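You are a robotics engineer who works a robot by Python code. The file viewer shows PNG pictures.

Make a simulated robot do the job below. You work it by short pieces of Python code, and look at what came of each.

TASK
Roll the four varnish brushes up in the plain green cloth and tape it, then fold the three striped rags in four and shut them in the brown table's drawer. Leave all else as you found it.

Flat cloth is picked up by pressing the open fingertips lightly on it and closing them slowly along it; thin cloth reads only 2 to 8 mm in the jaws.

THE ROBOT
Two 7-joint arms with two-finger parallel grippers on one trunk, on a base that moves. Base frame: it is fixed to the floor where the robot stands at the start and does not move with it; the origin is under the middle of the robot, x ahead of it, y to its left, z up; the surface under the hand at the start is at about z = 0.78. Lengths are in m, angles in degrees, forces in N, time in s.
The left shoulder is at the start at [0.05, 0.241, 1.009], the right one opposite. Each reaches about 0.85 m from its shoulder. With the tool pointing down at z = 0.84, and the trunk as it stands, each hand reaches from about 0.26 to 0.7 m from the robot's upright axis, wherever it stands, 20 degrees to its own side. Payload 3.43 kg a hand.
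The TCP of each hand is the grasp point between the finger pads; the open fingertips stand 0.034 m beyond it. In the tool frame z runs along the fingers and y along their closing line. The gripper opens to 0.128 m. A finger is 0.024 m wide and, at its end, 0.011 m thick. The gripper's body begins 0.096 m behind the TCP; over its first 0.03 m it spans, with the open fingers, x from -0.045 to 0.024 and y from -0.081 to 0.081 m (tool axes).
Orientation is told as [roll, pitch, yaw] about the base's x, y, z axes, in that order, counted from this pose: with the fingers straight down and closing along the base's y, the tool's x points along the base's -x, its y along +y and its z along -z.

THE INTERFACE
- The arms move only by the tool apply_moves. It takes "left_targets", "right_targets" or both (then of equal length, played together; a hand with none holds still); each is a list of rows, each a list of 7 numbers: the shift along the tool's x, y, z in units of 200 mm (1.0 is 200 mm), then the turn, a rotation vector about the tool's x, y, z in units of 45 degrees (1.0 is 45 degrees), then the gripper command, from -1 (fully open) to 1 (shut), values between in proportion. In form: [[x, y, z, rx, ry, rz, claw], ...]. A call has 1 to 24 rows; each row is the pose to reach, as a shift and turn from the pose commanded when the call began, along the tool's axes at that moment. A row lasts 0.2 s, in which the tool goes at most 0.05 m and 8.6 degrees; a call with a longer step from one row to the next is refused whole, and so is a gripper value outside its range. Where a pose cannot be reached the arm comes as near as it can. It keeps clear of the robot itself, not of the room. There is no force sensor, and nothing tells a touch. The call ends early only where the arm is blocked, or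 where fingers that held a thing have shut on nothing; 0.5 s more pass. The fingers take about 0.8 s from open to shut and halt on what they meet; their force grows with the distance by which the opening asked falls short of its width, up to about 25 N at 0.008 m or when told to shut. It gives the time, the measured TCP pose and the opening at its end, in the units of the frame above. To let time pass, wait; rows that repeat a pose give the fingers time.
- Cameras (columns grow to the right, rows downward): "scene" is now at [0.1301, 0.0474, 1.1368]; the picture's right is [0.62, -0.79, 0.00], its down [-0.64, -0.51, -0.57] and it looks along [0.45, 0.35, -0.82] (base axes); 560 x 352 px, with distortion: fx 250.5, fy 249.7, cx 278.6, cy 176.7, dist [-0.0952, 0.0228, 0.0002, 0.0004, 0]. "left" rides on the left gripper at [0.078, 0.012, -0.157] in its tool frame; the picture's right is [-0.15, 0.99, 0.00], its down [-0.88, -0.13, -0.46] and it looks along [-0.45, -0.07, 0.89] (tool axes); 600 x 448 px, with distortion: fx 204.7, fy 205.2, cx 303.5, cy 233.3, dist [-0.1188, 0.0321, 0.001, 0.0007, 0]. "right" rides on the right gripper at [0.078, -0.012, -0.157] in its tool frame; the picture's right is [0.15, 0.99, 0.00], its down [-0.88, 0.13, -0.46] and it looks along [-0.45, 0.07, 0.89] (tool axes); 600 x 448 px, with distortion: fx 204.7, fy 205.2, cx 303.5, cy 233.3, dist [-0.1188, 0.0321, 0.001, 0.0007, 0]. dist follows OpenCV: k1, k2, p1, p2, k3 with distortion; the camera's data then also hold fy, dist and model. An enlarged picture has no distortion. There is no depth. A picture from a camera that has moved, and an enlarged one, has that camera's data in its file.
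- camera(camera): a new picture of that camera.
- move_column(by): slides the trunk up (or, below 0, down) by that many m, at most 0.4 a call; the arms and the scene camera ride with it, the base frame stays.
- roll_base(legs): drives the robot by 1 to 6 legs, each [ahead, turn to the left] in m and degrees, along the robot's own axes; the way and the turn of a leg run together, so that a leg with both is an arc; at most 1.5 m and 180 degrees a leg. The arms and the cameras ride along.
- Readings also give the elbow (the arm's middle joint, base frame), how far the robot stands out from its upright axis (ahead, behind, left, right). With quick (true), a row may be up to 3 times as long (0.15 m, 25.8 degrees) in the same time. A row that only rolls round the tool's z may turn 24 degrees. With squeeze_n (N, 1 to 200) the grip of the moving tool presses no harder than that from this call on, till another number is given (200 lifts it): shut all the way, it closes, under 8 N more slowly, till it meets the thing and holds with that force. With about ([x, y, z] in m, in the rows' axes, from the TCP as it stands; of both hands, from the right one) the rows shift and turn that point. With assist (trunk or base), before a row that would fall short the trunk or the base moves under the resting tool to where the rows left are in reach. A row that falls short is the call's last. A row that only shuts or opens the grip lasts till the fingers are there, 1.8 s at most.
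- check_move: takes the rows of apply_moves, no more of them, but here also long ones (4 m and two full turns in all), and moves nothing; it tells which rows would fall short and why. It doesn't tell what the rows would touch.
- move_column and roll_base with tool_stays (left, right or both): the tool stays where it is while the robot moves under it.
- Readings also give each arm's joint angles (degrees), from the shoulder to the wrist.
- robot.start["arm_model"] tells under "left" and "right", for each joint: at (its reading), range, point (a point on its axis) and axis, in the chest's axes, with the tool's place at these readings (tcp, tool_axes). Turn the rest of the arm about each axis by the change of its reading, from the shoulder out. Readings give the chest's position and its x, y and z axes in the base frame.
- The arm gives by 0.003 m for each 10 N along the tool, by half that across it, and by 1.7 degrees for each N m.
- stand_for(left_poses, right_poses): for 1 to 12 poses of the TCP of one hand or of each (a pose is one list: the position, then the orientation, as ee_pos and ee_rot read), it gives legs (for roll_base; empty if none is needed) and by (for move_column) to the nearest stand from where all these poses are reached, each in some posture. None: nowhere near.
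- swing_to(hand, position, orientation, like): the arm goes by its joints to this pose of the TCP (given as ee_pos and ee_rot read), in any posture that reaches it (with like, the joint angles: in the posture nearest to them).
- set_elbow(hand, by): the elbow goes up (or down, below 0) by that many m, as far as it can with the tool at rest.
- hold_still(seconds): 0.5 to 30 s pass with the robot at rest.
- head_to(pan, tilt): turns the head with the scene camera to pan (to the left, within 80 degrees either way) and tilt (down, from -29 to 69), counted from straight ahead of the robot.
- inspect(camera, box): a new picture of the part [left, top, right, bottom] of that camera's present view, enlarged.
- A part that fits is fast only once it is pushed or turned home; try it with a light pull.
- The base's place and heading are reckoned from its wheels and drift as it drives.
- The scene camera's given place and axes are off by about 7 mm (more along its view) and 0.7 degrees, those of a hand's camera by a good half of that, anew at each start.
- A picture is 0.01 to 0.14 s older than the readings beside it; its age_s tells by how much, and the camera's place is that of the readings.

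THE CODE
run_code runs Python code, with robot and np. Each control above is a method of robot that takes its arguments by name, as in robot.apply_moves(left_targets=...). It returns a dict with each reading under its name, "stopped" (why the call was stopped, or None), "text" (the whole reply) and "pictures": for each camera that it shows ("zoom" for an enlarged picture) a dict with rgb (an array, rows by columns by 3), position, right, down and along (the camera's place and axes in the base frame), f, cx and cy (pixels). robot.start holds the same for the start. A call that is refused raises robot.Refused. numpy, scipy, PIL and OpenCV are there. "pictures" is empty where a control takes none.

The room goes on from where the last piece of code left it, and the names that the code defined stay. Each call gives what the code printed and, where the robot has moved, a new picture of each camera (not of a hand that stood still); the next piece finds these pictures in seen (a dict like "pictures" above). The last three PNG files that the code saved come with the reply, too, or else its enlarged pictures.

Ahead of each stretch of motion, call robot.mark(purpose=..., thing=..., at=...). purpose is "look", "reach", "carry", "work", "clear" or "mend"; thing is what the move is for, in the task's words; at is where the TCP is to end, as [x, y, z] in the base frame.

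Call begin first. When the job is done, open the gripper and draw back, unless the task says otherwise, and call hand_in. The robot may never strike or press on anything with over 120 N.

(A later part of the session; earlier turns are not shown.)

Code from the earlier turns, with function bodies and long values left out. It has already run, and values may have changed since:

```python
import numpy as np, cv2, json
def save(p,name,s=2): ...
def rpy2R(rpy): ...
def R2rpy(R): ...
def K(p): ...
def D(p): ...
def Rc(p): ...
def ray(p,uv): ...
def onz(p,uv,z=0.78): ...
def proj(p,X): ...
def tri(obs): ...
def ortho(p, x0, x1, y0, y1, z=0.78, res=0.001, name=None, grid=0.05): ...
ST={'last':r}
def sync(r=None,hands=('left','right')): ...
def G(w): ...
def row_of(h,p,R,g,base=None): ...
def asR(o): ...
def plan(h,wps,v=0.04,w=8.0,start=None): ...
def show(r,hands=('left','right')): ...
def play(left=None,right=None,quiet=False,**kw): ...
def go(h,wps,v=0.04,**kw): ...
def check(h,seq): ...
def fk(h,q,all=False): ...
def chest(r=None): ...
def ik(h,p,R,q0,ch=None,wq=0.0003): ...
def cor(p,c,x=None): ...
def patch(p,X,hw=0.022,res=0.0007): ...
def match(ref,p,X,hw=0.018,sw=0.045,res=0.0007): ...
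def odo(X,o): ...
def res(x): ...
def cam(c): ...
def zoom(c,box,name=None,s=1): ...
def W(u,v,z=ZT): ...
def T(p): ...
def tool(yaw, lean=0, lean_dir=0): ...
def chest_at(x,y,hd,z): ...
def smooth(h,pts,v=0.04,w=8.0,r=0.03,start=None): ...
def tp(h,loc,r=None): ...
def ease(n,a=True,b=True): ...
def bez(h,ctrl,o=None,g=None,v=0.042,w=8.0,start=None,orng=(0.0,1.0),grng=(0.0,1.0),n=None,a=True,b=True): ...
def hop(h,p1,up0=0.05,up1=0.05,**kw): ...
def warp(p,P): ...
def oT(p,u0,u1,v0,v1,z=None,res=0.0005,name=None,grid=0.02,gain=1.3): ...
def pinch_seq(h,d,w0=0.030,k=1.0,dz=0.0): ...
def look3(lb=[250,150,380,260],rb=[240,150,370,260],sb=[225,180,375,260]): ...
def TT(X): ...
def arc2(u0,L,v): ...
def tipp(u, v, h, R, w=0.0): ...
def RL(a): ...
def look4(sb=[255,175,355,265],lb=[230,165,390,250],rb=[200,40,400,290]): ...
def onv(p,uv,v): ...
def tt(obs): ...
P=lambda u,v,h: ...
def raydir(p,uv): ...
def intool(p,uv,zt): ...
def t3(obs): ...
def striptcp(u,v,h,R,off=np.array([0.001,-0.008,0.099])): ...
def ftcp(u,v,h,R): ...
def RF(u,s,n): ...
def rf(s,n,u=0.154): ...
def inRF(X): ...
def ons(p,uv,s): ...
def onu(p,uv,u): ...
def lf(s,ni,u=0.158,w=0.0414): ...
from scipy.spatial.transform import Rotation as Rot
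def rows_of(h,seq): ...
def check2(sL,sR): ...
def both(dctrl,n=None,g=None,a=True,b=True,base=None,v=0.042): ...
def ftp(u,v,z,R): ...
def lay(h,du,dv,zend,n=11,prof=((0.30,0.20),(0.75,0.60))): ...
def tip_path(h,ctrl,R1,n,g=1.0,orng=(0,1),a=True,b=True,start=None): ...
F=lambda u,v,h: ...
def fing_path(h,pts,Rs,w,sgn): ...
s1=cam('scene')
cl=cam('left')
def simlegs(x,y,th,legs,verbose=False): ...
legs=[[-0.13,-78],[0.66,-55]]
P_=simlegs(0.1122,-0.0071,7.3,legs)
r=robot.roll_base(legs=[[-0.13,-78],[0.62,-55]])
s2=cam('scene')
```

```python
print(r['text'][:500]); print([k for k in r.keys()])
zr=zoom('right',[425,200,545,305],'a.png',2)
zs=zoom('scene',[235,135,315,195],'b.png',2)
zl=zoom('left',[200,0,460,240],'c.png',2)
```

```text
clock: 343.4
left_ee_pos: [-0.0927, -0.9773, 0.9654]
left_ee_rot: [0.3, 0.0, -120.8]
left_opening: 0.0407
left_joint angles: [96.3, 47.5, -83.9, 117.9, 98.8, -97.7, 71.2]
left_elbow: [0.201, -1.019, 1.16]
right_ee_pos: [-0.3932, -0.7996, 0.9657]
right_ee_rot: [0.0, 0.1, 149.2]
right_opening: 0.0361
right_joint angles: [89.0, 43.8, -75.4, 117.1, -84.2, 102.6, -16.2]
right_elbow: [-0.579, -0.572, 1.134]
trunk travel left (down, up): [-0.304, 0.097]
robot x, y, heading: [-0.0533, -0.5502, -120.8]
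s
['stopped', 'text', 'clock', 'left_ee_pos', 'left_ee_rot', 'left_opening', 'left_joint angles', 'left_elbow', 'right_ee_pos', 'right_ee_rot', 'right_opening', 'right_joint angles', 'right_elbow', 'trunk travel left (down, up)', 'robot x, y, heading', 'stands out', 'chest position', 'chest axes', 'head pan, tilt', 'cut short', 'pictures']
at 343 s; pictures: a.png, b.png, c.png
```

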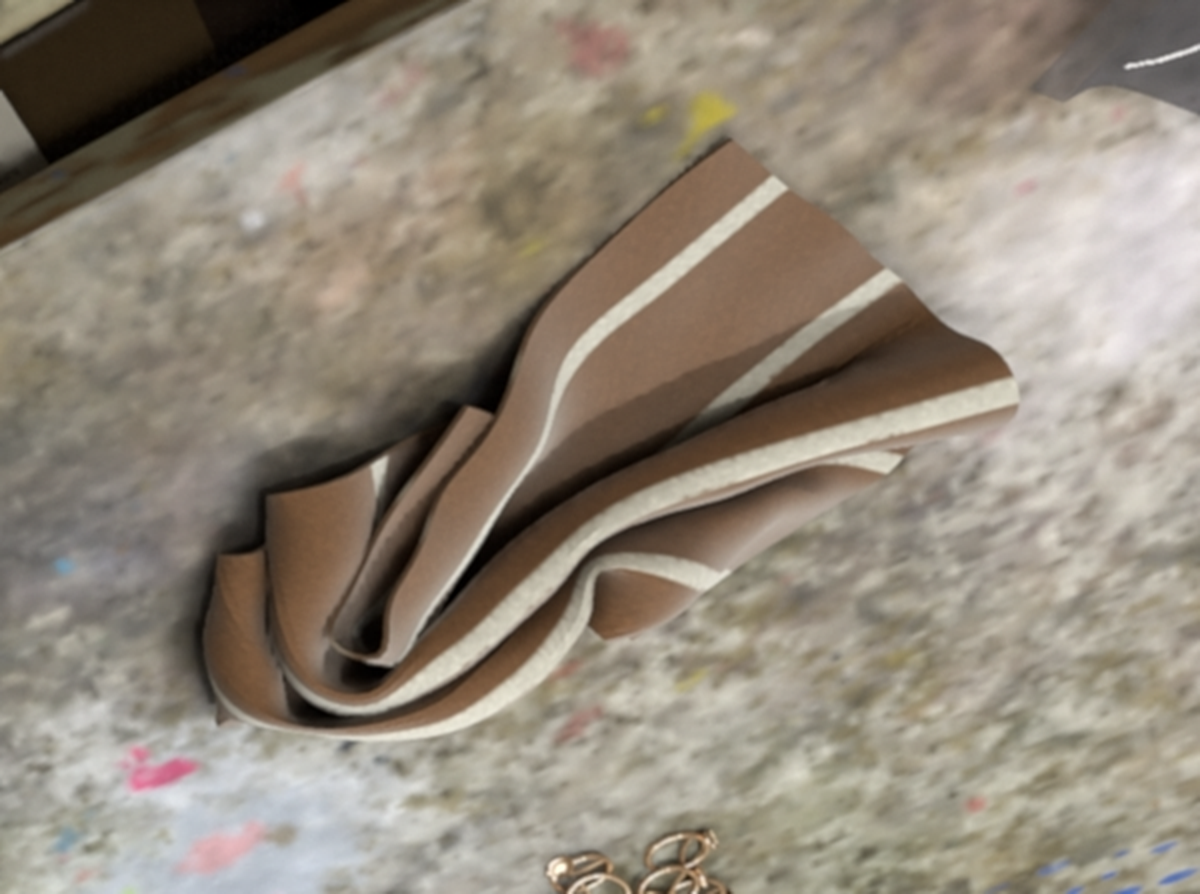

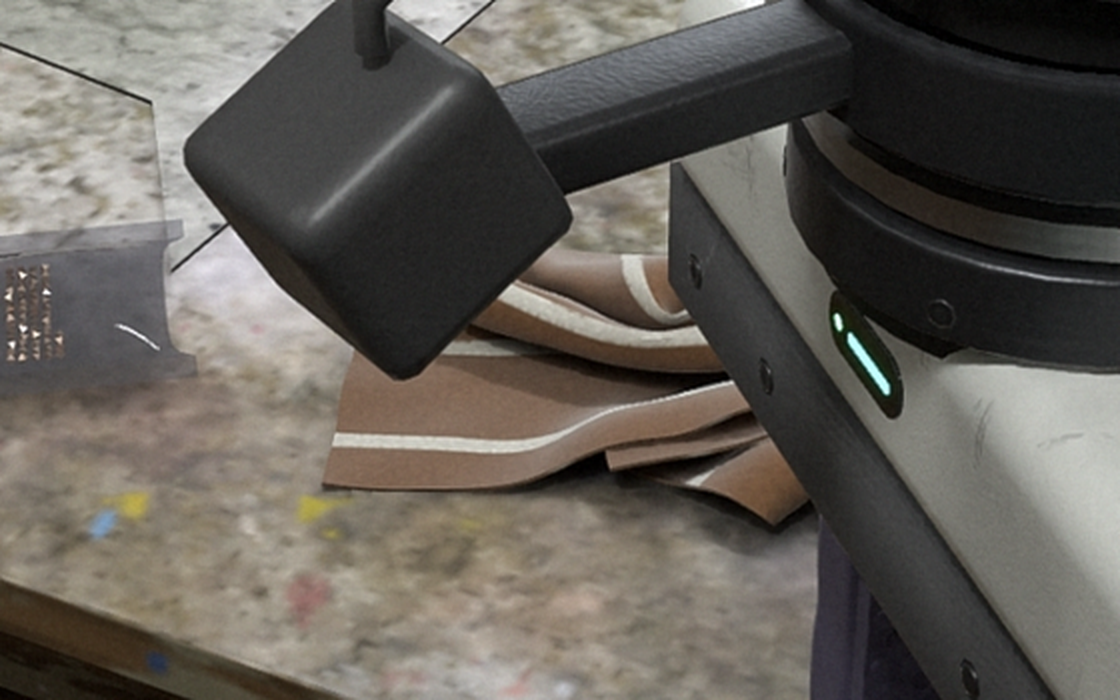

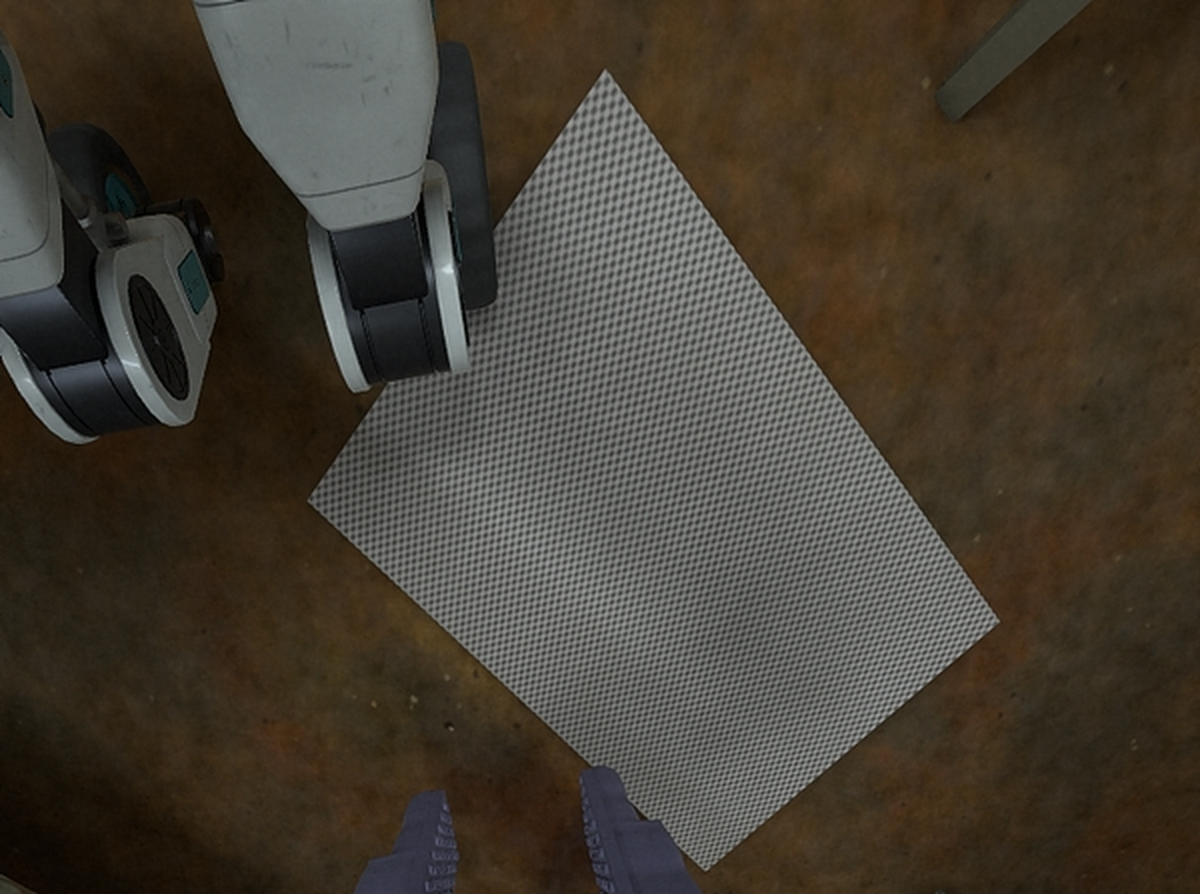

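```python
A_=t3([(zr,(364,70)),(zs,(161,243))]); print('A',A_)
print('spots',t3([(zr,(296,24)),(zs,(155,297))]),t3([(zr,(354,56)),(zs,(158,254))]))
print('stripe end',t3([(zr,(390,91)),(zs,(166,220))]))
print('fold corner',t3([(zr,(133,248)),(zs,(387,262))]))
ZB=A_[2]
print('B',onz(zr,(300,318),ZB),'ridge',onz(zr,(507,196),ZB+0.02))
cr=cam('right')
print('edge',[np.round(onz(zr,uv,ZB),3) for uv in [(0,124),(238,0)]], [np.round(onz(s2,uv,ZB),3) for uv in [(135,152),(290,208),(555,299)]])
print('drawer',[np.round(onz(s2,uv,ZB-0.05),3) for uv in [(206,198),(510,317)]])
ortho(cr,-1.05,-0.40,-1.35,-0.70,z=ZB,name='a.png')
ortho(s2,-1.25,-0.20,-1.60,-0.20,z=ZB,res=0.0015,name='b.png',grid=0.1)
```

```text
A [-0.6041 -1.1427  0.7631]
spots [-0.5595 -1.1041  0.7731] [-0.5751 -1.1158  0.7879]
stripe end [-0.6049 -1.1376  0.7822]
fold corner [-0.7071 -1.0543  0.7273]
B [-0.7596 -1.1191  0.7631] ridge [-0.6902 -1.1966  0.7831]
edge [array([-0.566, -0.977,  0.763]), array([-0.543, -1.089,  0.763])] [array([-0.417, -1.612,  0.763]), array([-0.564, -0.962,  0.763]), array([-0.708, -0.337,  0.763])]
drawer [array([-0.463, -1.232,  0.713]), array([-0.642, -0.392,  0.713])]
at 343 s; pictures: a.png, b.png
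```

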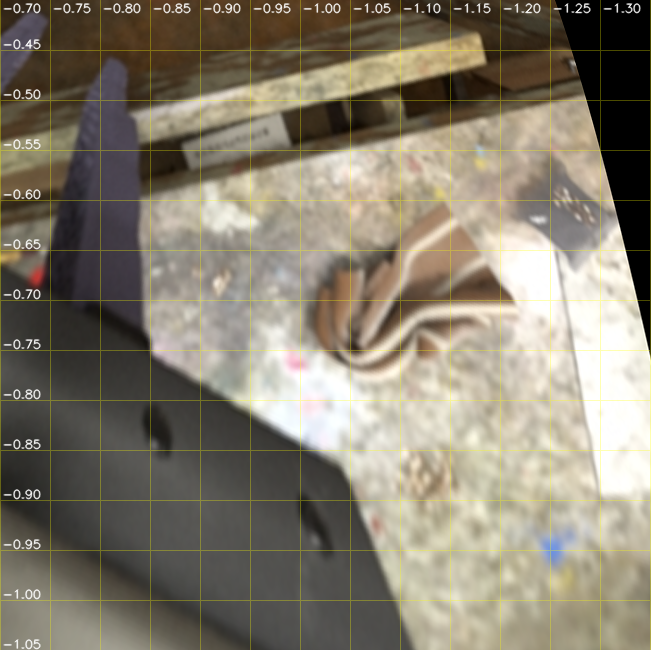

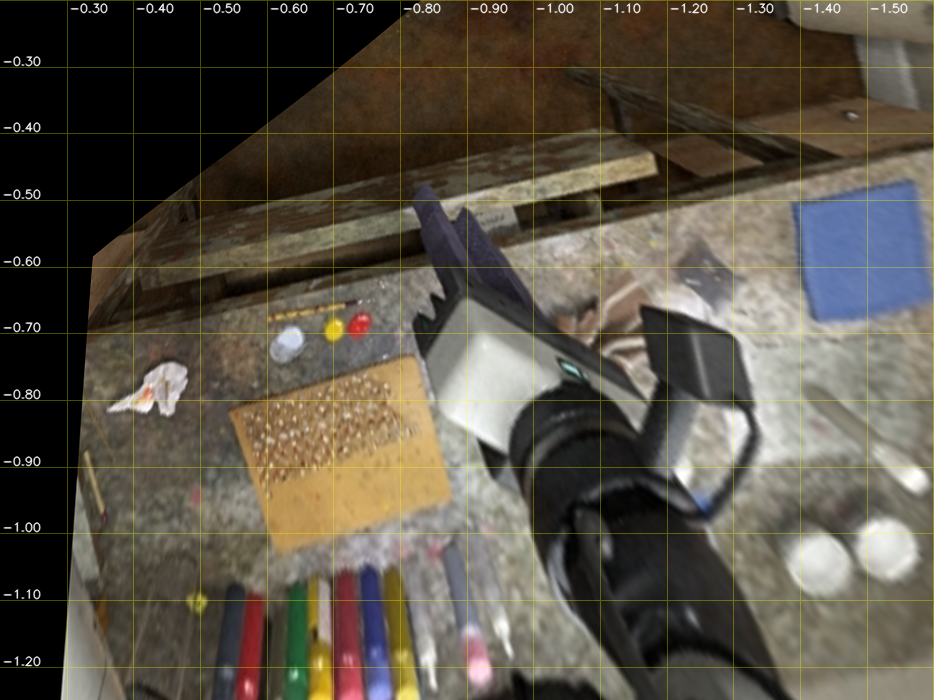

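```python
zrA,zsA,crA,s2A=zr,zs,cr,s2
robot.mark(purpose='reach',thing='brown striped rag',at=[-0.75,-1.115,0.82])
r=robot.roll_base(legs=[[0.32,-15]]); ST['last']=r; sync(r)
print(r['stopped'],r.get('cut short'),r['robot x, y, heading'])
r=robot.head_to(pan=-5,tilt=48); ST['last']=r
s3=cam('scene'); save(s3,'a.png',2)
cr=cam('right'); cl=cam('left'); save(cr,'b.png',2); save(cl,'c.png',2)
```

```text
None None [-0.249, -0.8035, -135.3]
at 347 s; pictures: scene, right, left, a.png, b.png, c.png
```

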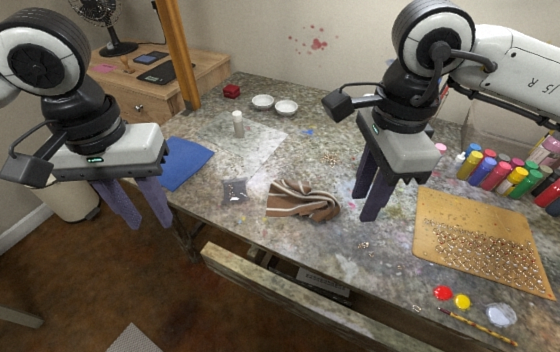

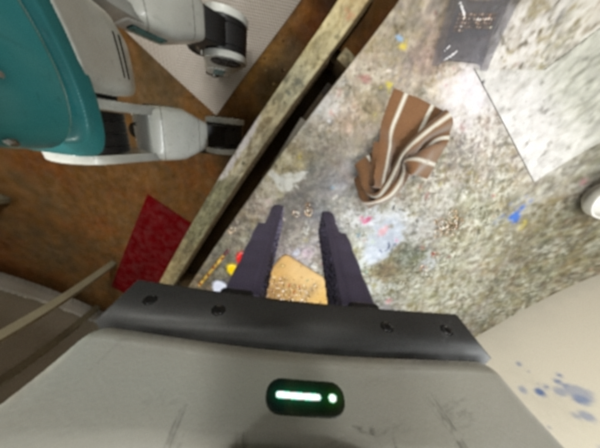

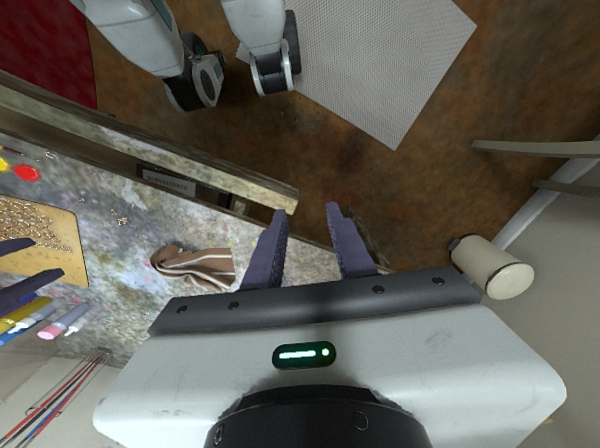

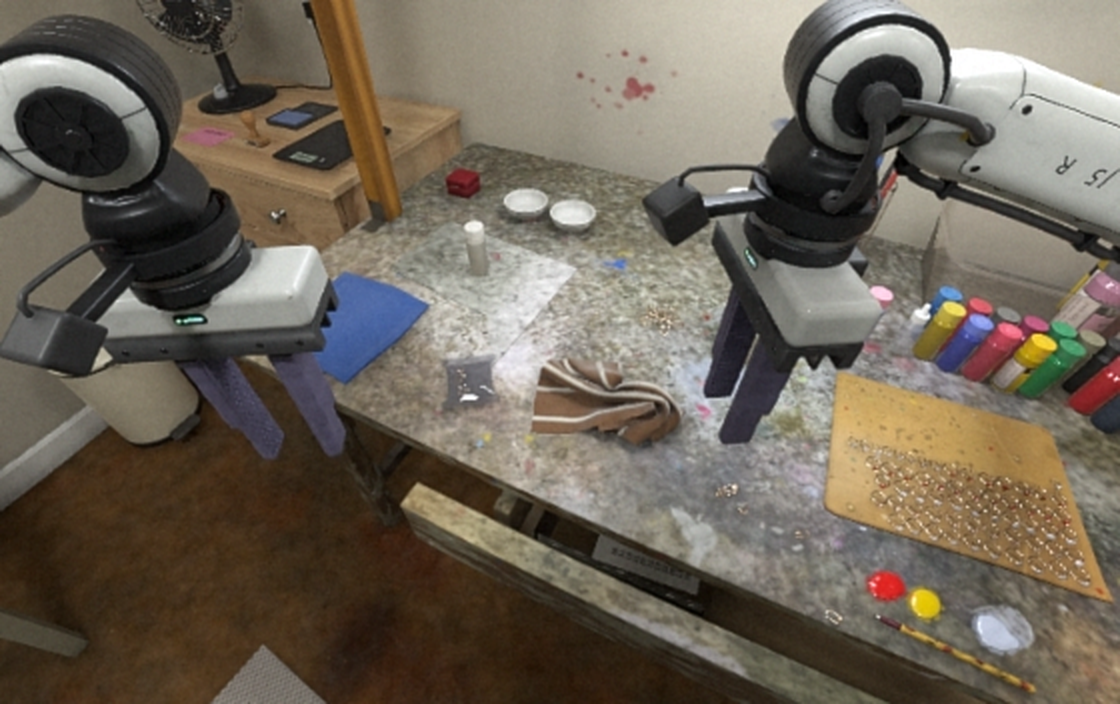

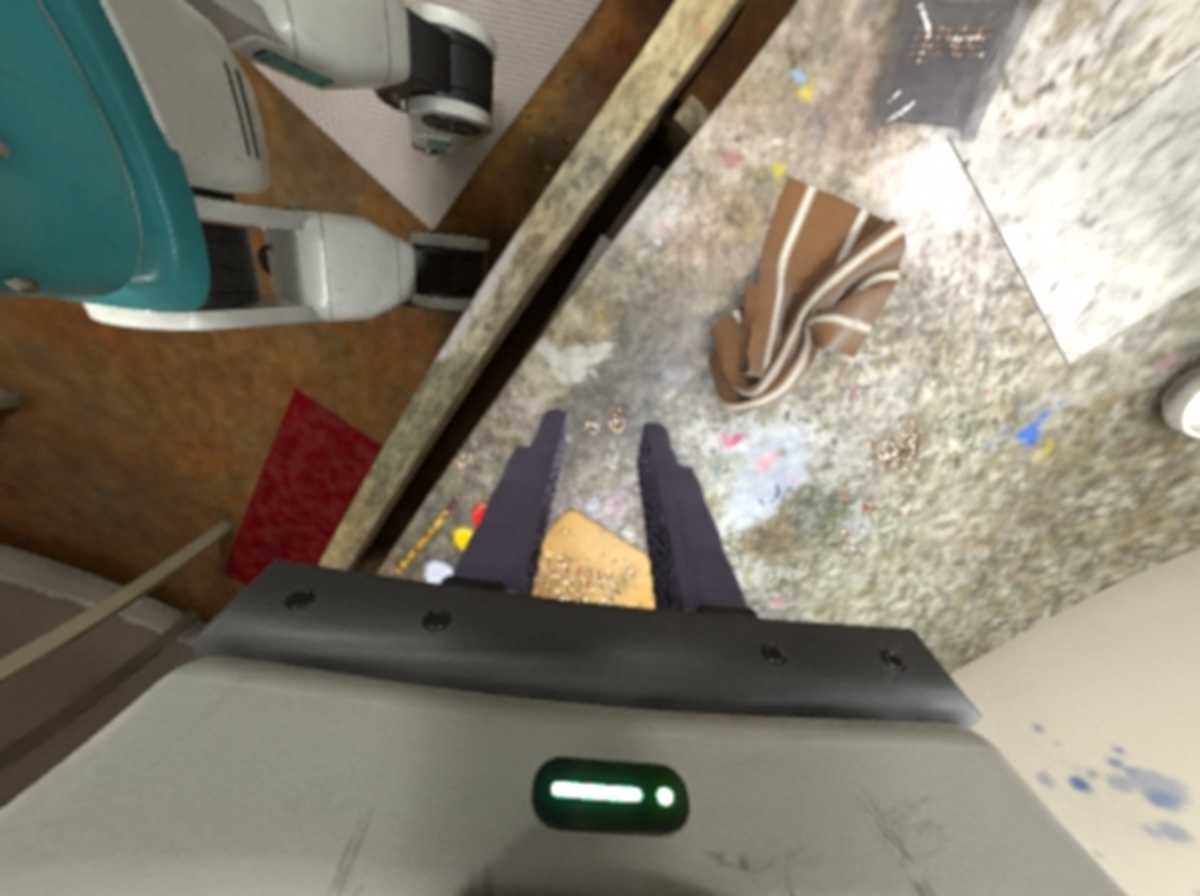

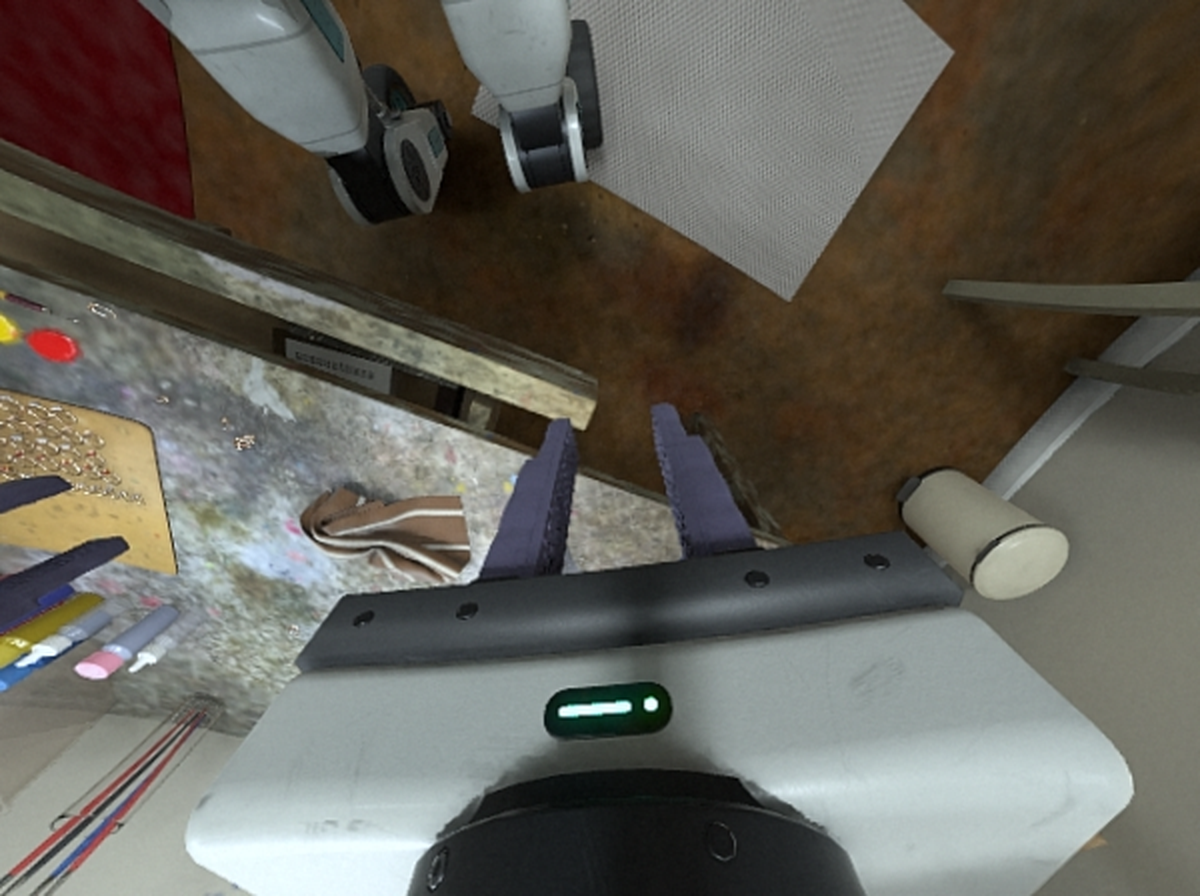

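```python
zr=zoom('right',[345,75,465,215],'a.png',2)
zs=zoom('scene',[255,168,350,232],'b.png',2)
zl=zoom('left',[140,228,250,300],'c.png',2)
```

```text
at 347 s; pictures: a.png, b.png, c.png
```

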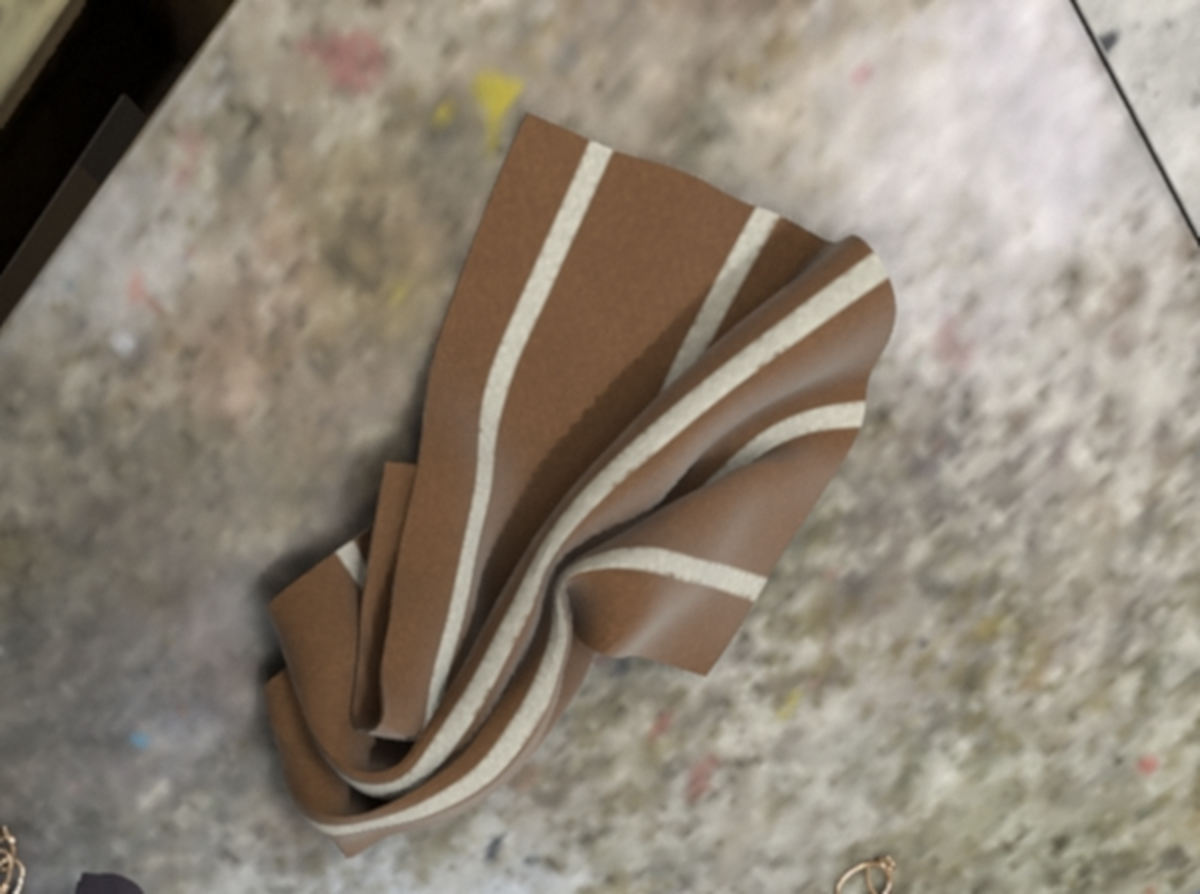

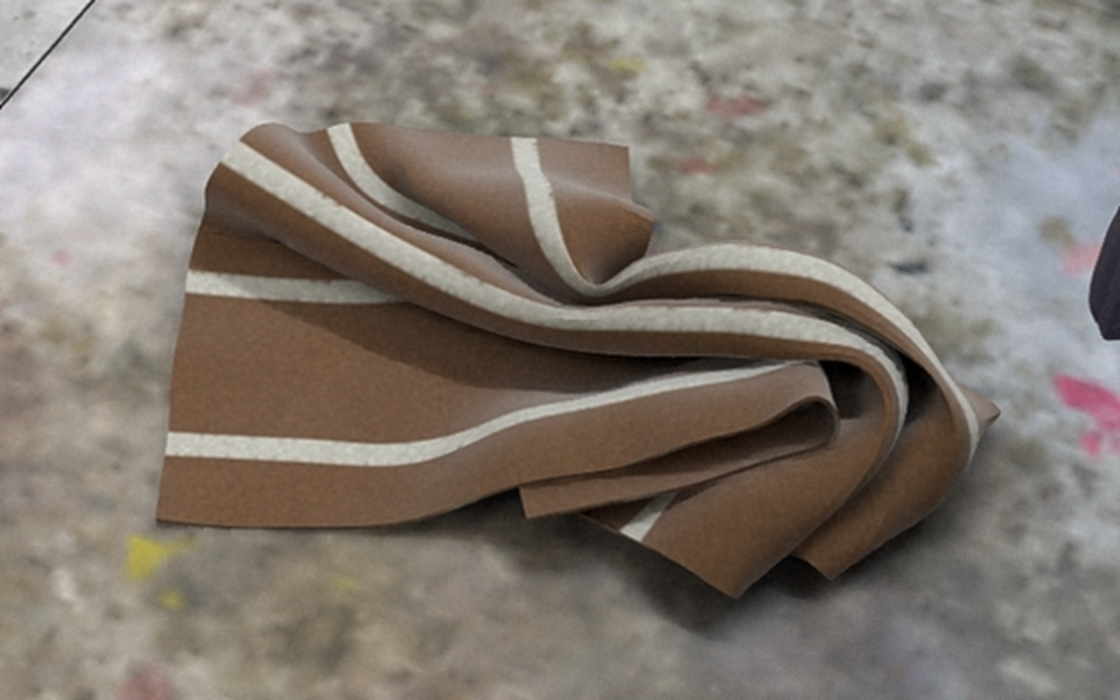

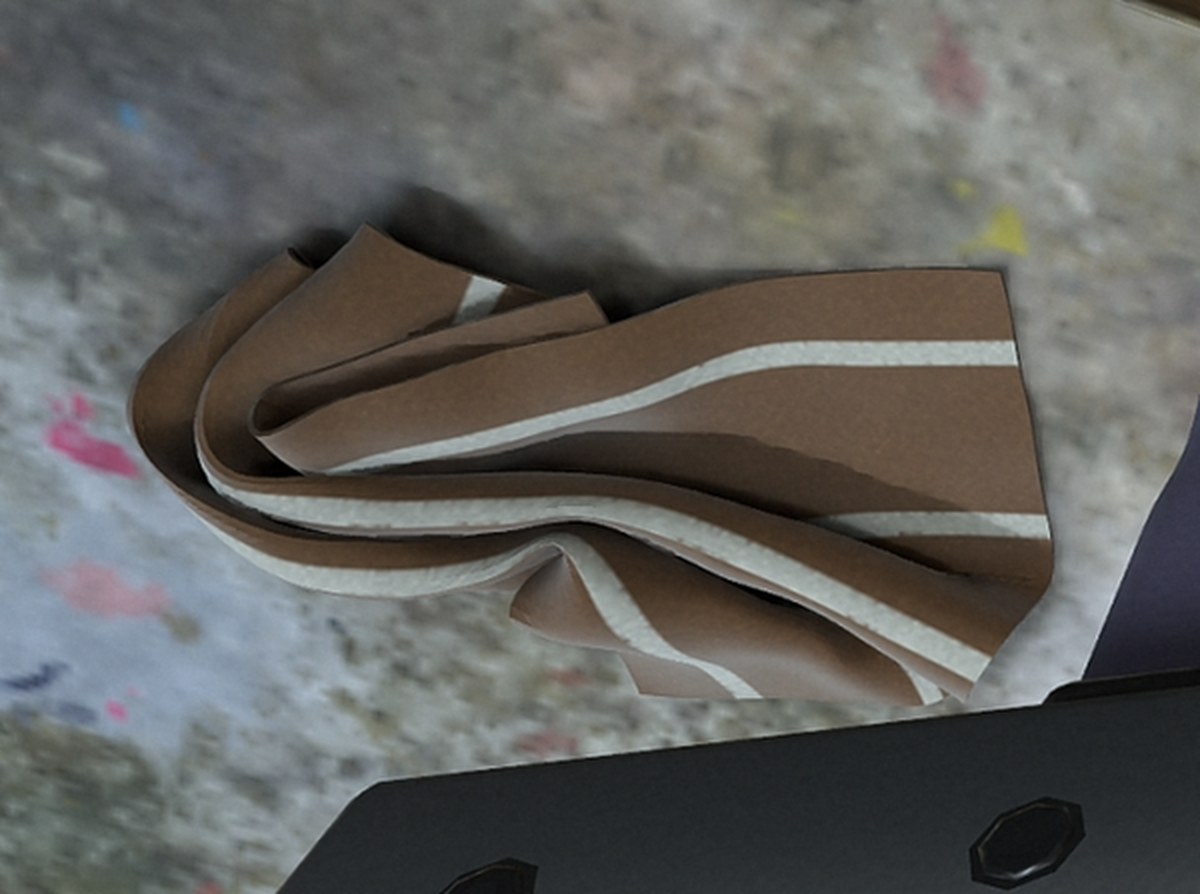

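```python
def T3(a,b,c):
    obs=[(p,(uv[0]/2,uv[1]/2)) for p,uv in ((zr,a),(zs,b),(zl,c)) if uv is not None]
    X=t3(obs); res=[np.round(np.ravel(proj(p,X))-np.array(uv),1) for p,uv in obs]
    X2=t3([o for o in obs if o[0] is not zs]) if a is not None and c is not None else X
    return X,X2,res
pts={'A':((527,114),(157,521),(1003,271)),'s1':((600,146),(167,444),(1016,353)),'s2':((766,211),(186,282),(1049,526)),
's3':((880,266),(231,152),(982,668)),'s4':((863,414),(339,125),(935,701)),'s5':((761,589),(523,137),(749,699)),'B':((707,675),(629,147),(639,694)),
'Bside':((598,654),(654,216),(511,616)),'C':((386,463),(528,518),(590,292)),'yel':((497,95),(145,555),(1003,233)),'pink':((1146,764),None,None)}
Q={}
for k,v_ in pts.items():
    if sum(x is not None for x in v_)<2: continue
    X,X2,res=T3(*v_); Q[k]=X2; print(k,np.round(X,4),np.round(X2,4),res)
ortho(zr,-0.80,-0.55,-1.25,-0.98,z=Q['A'][2],res=0.0003,name='a.png',grid=0.02)
```

```text
A [-0.6146 -1.1594  0.7509] [-0.6134 -1.1601  0.7526] [array([0.7, 3.8]), array([-4.8, -1.4]), array([-2.5, -3.2])]
s1 [-0.6324 -1.1717  0.7512] [-0.6312 -1.1724  0.7528] [array([1.2, 3.3]), array([-4.3, -1.4]), array([-2.3, -3.5])]
s2 [-0.6724 -1.2009  0.7514] [-0.6711 -1.2014  0.7531] [array([1. , 3.2]), array([-4.1, -1.8]), array([-2. , -3.7])]
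s3 [-0.694  -1.2041  0.7793] [-0.6926 -1.2047  0.7811] [array([-0.1,  3.8]), array([-4.4, -2.2]), array([-1.9, -3.4])]
s4 [-0.7347 -1.2027  0.7557] [-0.7329 -1.2033  0.7579] [array([0.2, 3.6]), array([-4.4, -2.1]), array([-1.7, -3.5])]
s5 [-0.7651 -1.1649  0.752 ] [-0.7632 -1.1654  0.7545] [array([0.6, 2.9]), array([-3.5, -2.4]), array([-1.2, -4.1])]
B [-0.7801 -1.1419  0.7518] [-0.7777 -1.1426  0.7549] [array([-0.1,  3.1]), array([-3.9, -2.7]), array([-0.9, -3.9])]
Bside [-0.7405 -1.1098  0.7816] [-0.7386 -1.1104  0.783 ] [array([3. , 2.9]), array([-3.6,  0.4]), array([-2.4, -3.6])]
C [-0.6628 -1.0887  0.7635] [-0.6615 -1.0895  0.7654] [array([1.2, 2.9]), array([-3.8, -1.1]), array([-2.1, -3.5])]
yel [-0.6061 -1.1551  0.7505] [-0.6051 -1.1558  0.752 ] [array([0.6, 3.4]), array([-4.3, -1.1]), array([-2.2, -2.7])]
at 347 s; pictures: a.png
```

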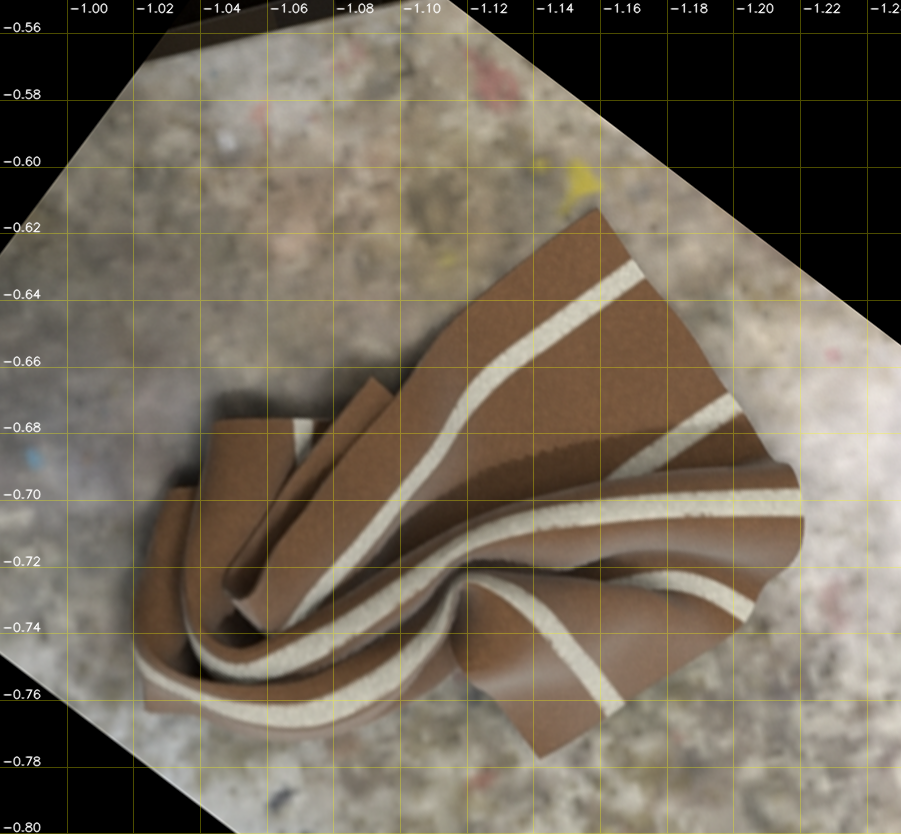

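```python
D=lambda a: np.array([np.cos(np.radians(a)),np.sin(np.radians(a)),0.0])
UP=np.array([0,0,1.0])
ZB=0.7522
eA=np.array([-0.6134,-1.160,ZB])+0.018*D(214.6); iA=D(124.6)
eB=np.array([-0.7777,-1.1426,ZB])+0.018*D(302.5); iB=D(32.5)
RA_=tool(-145.4,1.2,124.6); RB_=tool(122.5,1.2,32.5)
wA=0.031; wB=0.029
cA=eA+iA*(wA/2-0.004); cB=eB+iB*(wB/2-0.004)
def tcp(tip,R): return tip-0.034*R[:,2]
hA=tcp(cA+0.022*UP,RA_); hB=tcp(cB+0.075*UP+0.085*D(135),RB_)
sL=bez('left',[hA+np.array([0,0,0.13]),hA+np.array([0,0,0.06]),hA],o=RA_,g=G(wA))
sR=bez('right',[hB+np.array([0,0,0.07]),hB],o=RB_,g=G(wB),n=len(sL))
print(len(sL)); check2(sL,sR)
RAl=Rot.from_rotvec(np.radians(24)*np.cross(UP,D(34.6))).as_matrix()@tool(-145.4)
print(RAl[:,2])
tipA2=eA+iA*0.026+0.010*UP
check2([(hA,RA_,0),(tcp(tipA2,RAl),RAl,1),(tcp(tipA2,RAl),RAl,1),(tcp(tipA2,RAl),RAl,1)],[(hB,RB_,0),(hB,RB_,0),(tcp(cB+0.03*UP,RB_),RB_,0),(tcp(cB+iB*wB/2,RB_),RB_,0)])
```

```text
10
every row is in reach
[-0.3348 -0.231  -0.9135]
every row is in reach
at 347 s; pictures: scene
```

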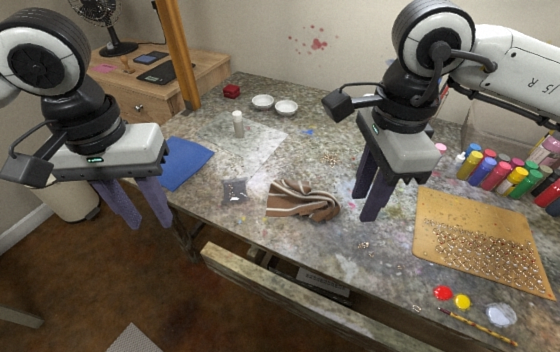

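```python
robot.mark(purpose='reach',thing='brown striped rag',at=[float(x) for x in tcp(cA,RA_)])
r=play(left=sL,right=sR)
zl2=zoom('left',[235,130,365,260],'a.png',2)
zr2=zoom('right',[290,70,440,220],'b.png',2)
```

```text
t=349.5 stopped=None
 left pos [-0.6347, -1.1611, 0.8079] rot [-1.0, 0.2, -145.2] open 0.0317 joints [81.2, 2.5, -92.8, 61.1, 84.6, -82.3, 49.2] elbow [-0.34, -1.22, 1.083]
 right pos [-0.8205, -1.0925, 0.8617] rot [-1.3, 0.1, 122.6] open 0.0299 joints [83.2, 20.4, -82.0, 51.5, -97.5, 91.3, -47.4] elbow [-0.73, -0.81, 1.099]
at 349 s; pictures: scene, right, left, a.png, b.png
```

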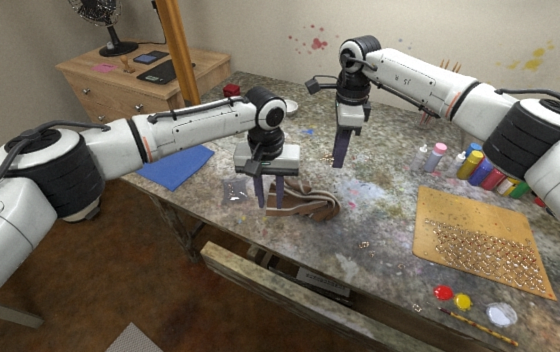

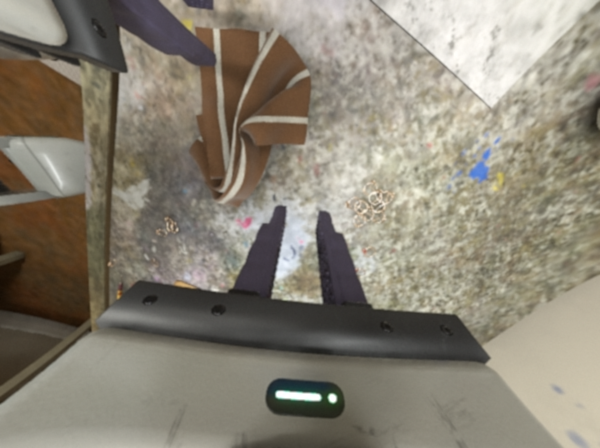

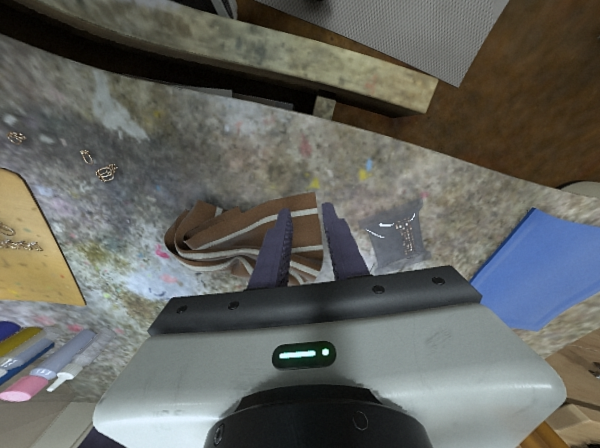

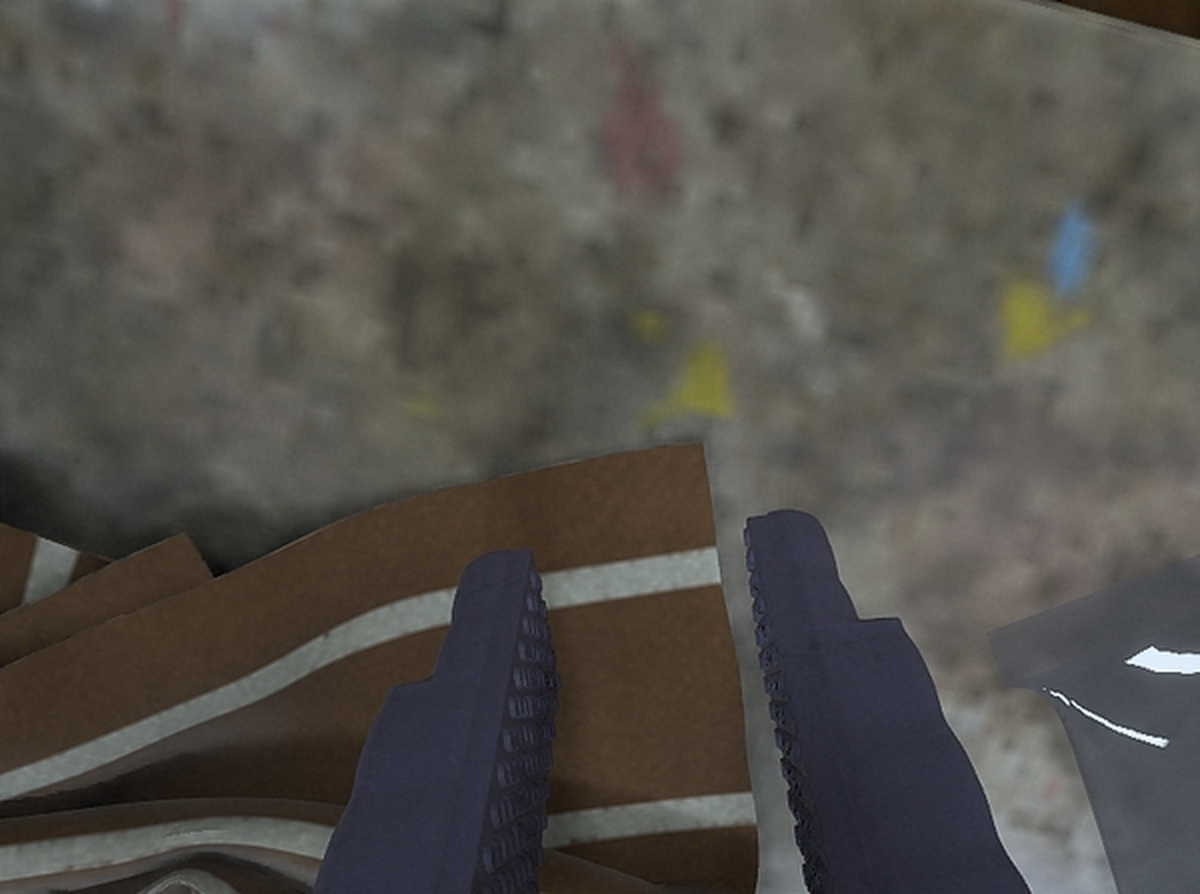

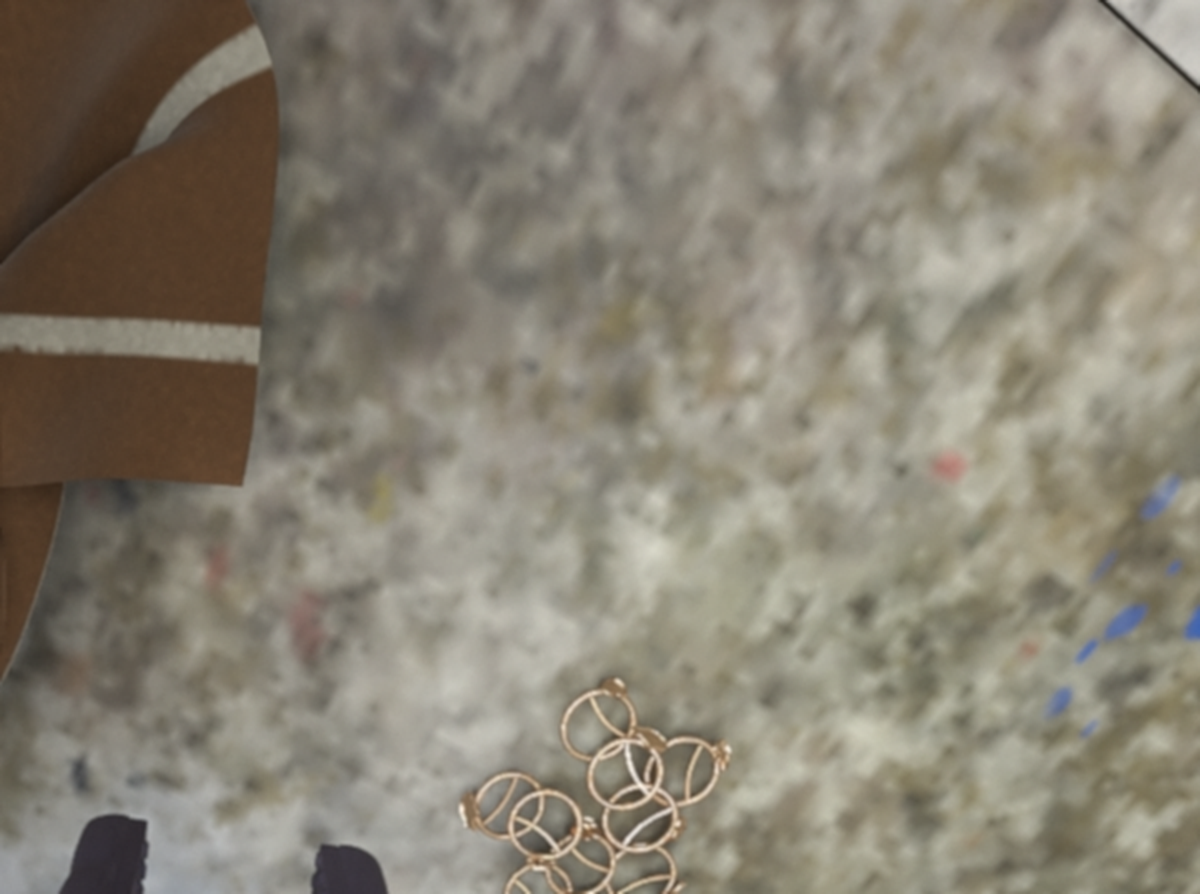

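```python
A2=t3([(zl2,(351.5,222)),(zl,(501.5,135.5)),(zr,(263.5,57))]); s1_=t3([(zl2,(359,282.5)),(zl,(508,176.5)),(zr,(300,73))])
B2=t3([(zr2,(121.5,243)),(zr,(353.5,337.5)),(zl,(319.5,347))]); s5_=t3([(zr2,(130,172.5)),(zr,(380.5,294.5)),(zl,(374.5,349.5))])
print(A2,s1_,B2,s5_)
for zz_ in (0.750,0.752,0.754):
    print(zz_,np.round(onz(zl2,(351.5,222),zz_),4),np.round(onz(zr2,(121.5,243),zz_),4))
```

```text
Traceback (most recent call last):
  File "code90", line 3, in t3
    X=tri(obs); return X[0] if isinstance(X,tuple) else X
  File "code8", line 20, in tri
    d=ray(p,uv); M=np.eye(3)-np.outer(d,d); A+=M; b+=M@np.array(p['position'])
  File "code8", line 10, in ray
    n=cv2.undistortPointsIter(np.array([[uv]],float),K(p),D(p),None,None,(3,100,1e-9))[0,0]
                                                          ~^^^
  File "code158", line 1, in <lambda>
    D=lambda a: np.array([np.cos(np.radians(a)),np.sin(np.radians(a)),0.0])
                                 ~~~~~~~~~~^^^
TypeError: loop of ufunc does not support argument 0 of type dict which has no callable radians method
at 349 s; pictures: none, as the robot has not moved
```

```python
Dr=D
print(list(zl.keys()), list(cl.keys()), cl.get('dist'), zl.get('dist'))
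D=lambda p: np.array(p.get('dist') if p.get('dist') is not None else [0,0,0,0,0],float)
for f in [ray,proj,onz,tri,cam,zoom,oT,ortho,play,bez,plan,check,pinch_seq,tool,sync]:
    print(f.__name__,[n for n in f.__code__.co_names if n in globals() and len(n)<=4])
A2=t3([(zl2,(351.5,222)),(zl,(501.5,135.5)),(zr,(263.5,57))]); s1_=t3([(zl2,(359,282.5)),(zl,(508,176.5)),(zr,(300,73))])
B2=t3([(zr2,(121.5,243)),(zr,(353.5,337.5)),(zl,(319.5,347))]); s5_=t3([(zr2,(130,172.5)),(zr,(380.5,294.5)),(zl,(374.5,349.5))])
print(A2,s1_,B2,s5_)
for zz_ in (0.750,0.752,0.754):
    print(zz_,np.round(onz(zl2,(351.5,222),zz_),4),np.round(onz(zr2,(121.5,243),zz_),4))
print(onz(cr,(394,89),0.752))
```

```text
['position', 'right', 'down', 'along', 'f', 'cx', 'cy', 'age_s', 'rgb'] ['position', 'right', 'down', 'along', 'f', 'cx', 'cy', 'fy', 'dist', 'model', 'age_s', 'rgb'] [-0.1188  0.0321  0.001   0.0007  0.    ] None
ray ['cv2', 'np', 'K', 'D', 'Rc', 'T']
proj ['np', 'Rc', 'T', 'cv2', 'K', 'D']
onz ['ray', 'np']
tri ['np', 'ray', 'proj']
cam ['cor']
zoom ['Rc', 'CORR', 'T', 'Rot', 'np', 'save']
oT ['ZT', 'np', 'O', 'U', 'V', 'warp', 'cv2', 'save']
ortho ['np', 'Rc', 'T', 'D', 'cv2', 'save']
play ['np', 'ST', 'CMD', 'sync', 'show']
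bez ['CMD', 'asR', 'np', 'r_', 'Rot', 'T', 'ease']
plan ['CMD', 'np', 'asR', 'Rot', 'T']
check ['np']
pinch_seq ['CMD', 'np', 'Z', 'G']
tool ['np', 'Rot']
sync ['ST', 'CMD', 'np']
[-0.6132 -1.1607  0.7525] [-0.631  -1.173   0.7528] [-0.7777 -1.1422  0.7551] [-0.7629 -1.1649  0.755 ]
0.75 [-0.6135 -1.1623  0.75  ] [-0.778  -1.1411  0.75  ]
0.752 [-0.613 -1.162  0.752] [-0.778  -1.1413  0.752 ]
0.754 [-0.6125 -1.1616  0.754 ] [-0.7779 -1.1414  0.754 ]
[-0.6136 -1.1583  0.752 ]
at 349 s; pictures: none, as the robot has not moved
```

```python
cA=cA-iA*0.001
qA=tcp(cA-0.0025*UP,RA_)
r=play(left=bez('left',[qA],g=G(wA),n=4))
print(qA)
zl2=zoom('left',[255,170,355,245],'a.png',2)
```

```text
t=350.7 stopped=None
 left pos [-0.6342, -1.1624, 0.7854] rot [-1.1, 0.2, -145.2] open 0.0315 joints [79.4, 2.0, -94.6, 59.3, 84.2, -79.6, 48.3] elbow [-0.341, -1.217, 1.074]
[-0.6338 -1.1622  0.7837]
at 351 s; pictures: scene, left, a.png
```

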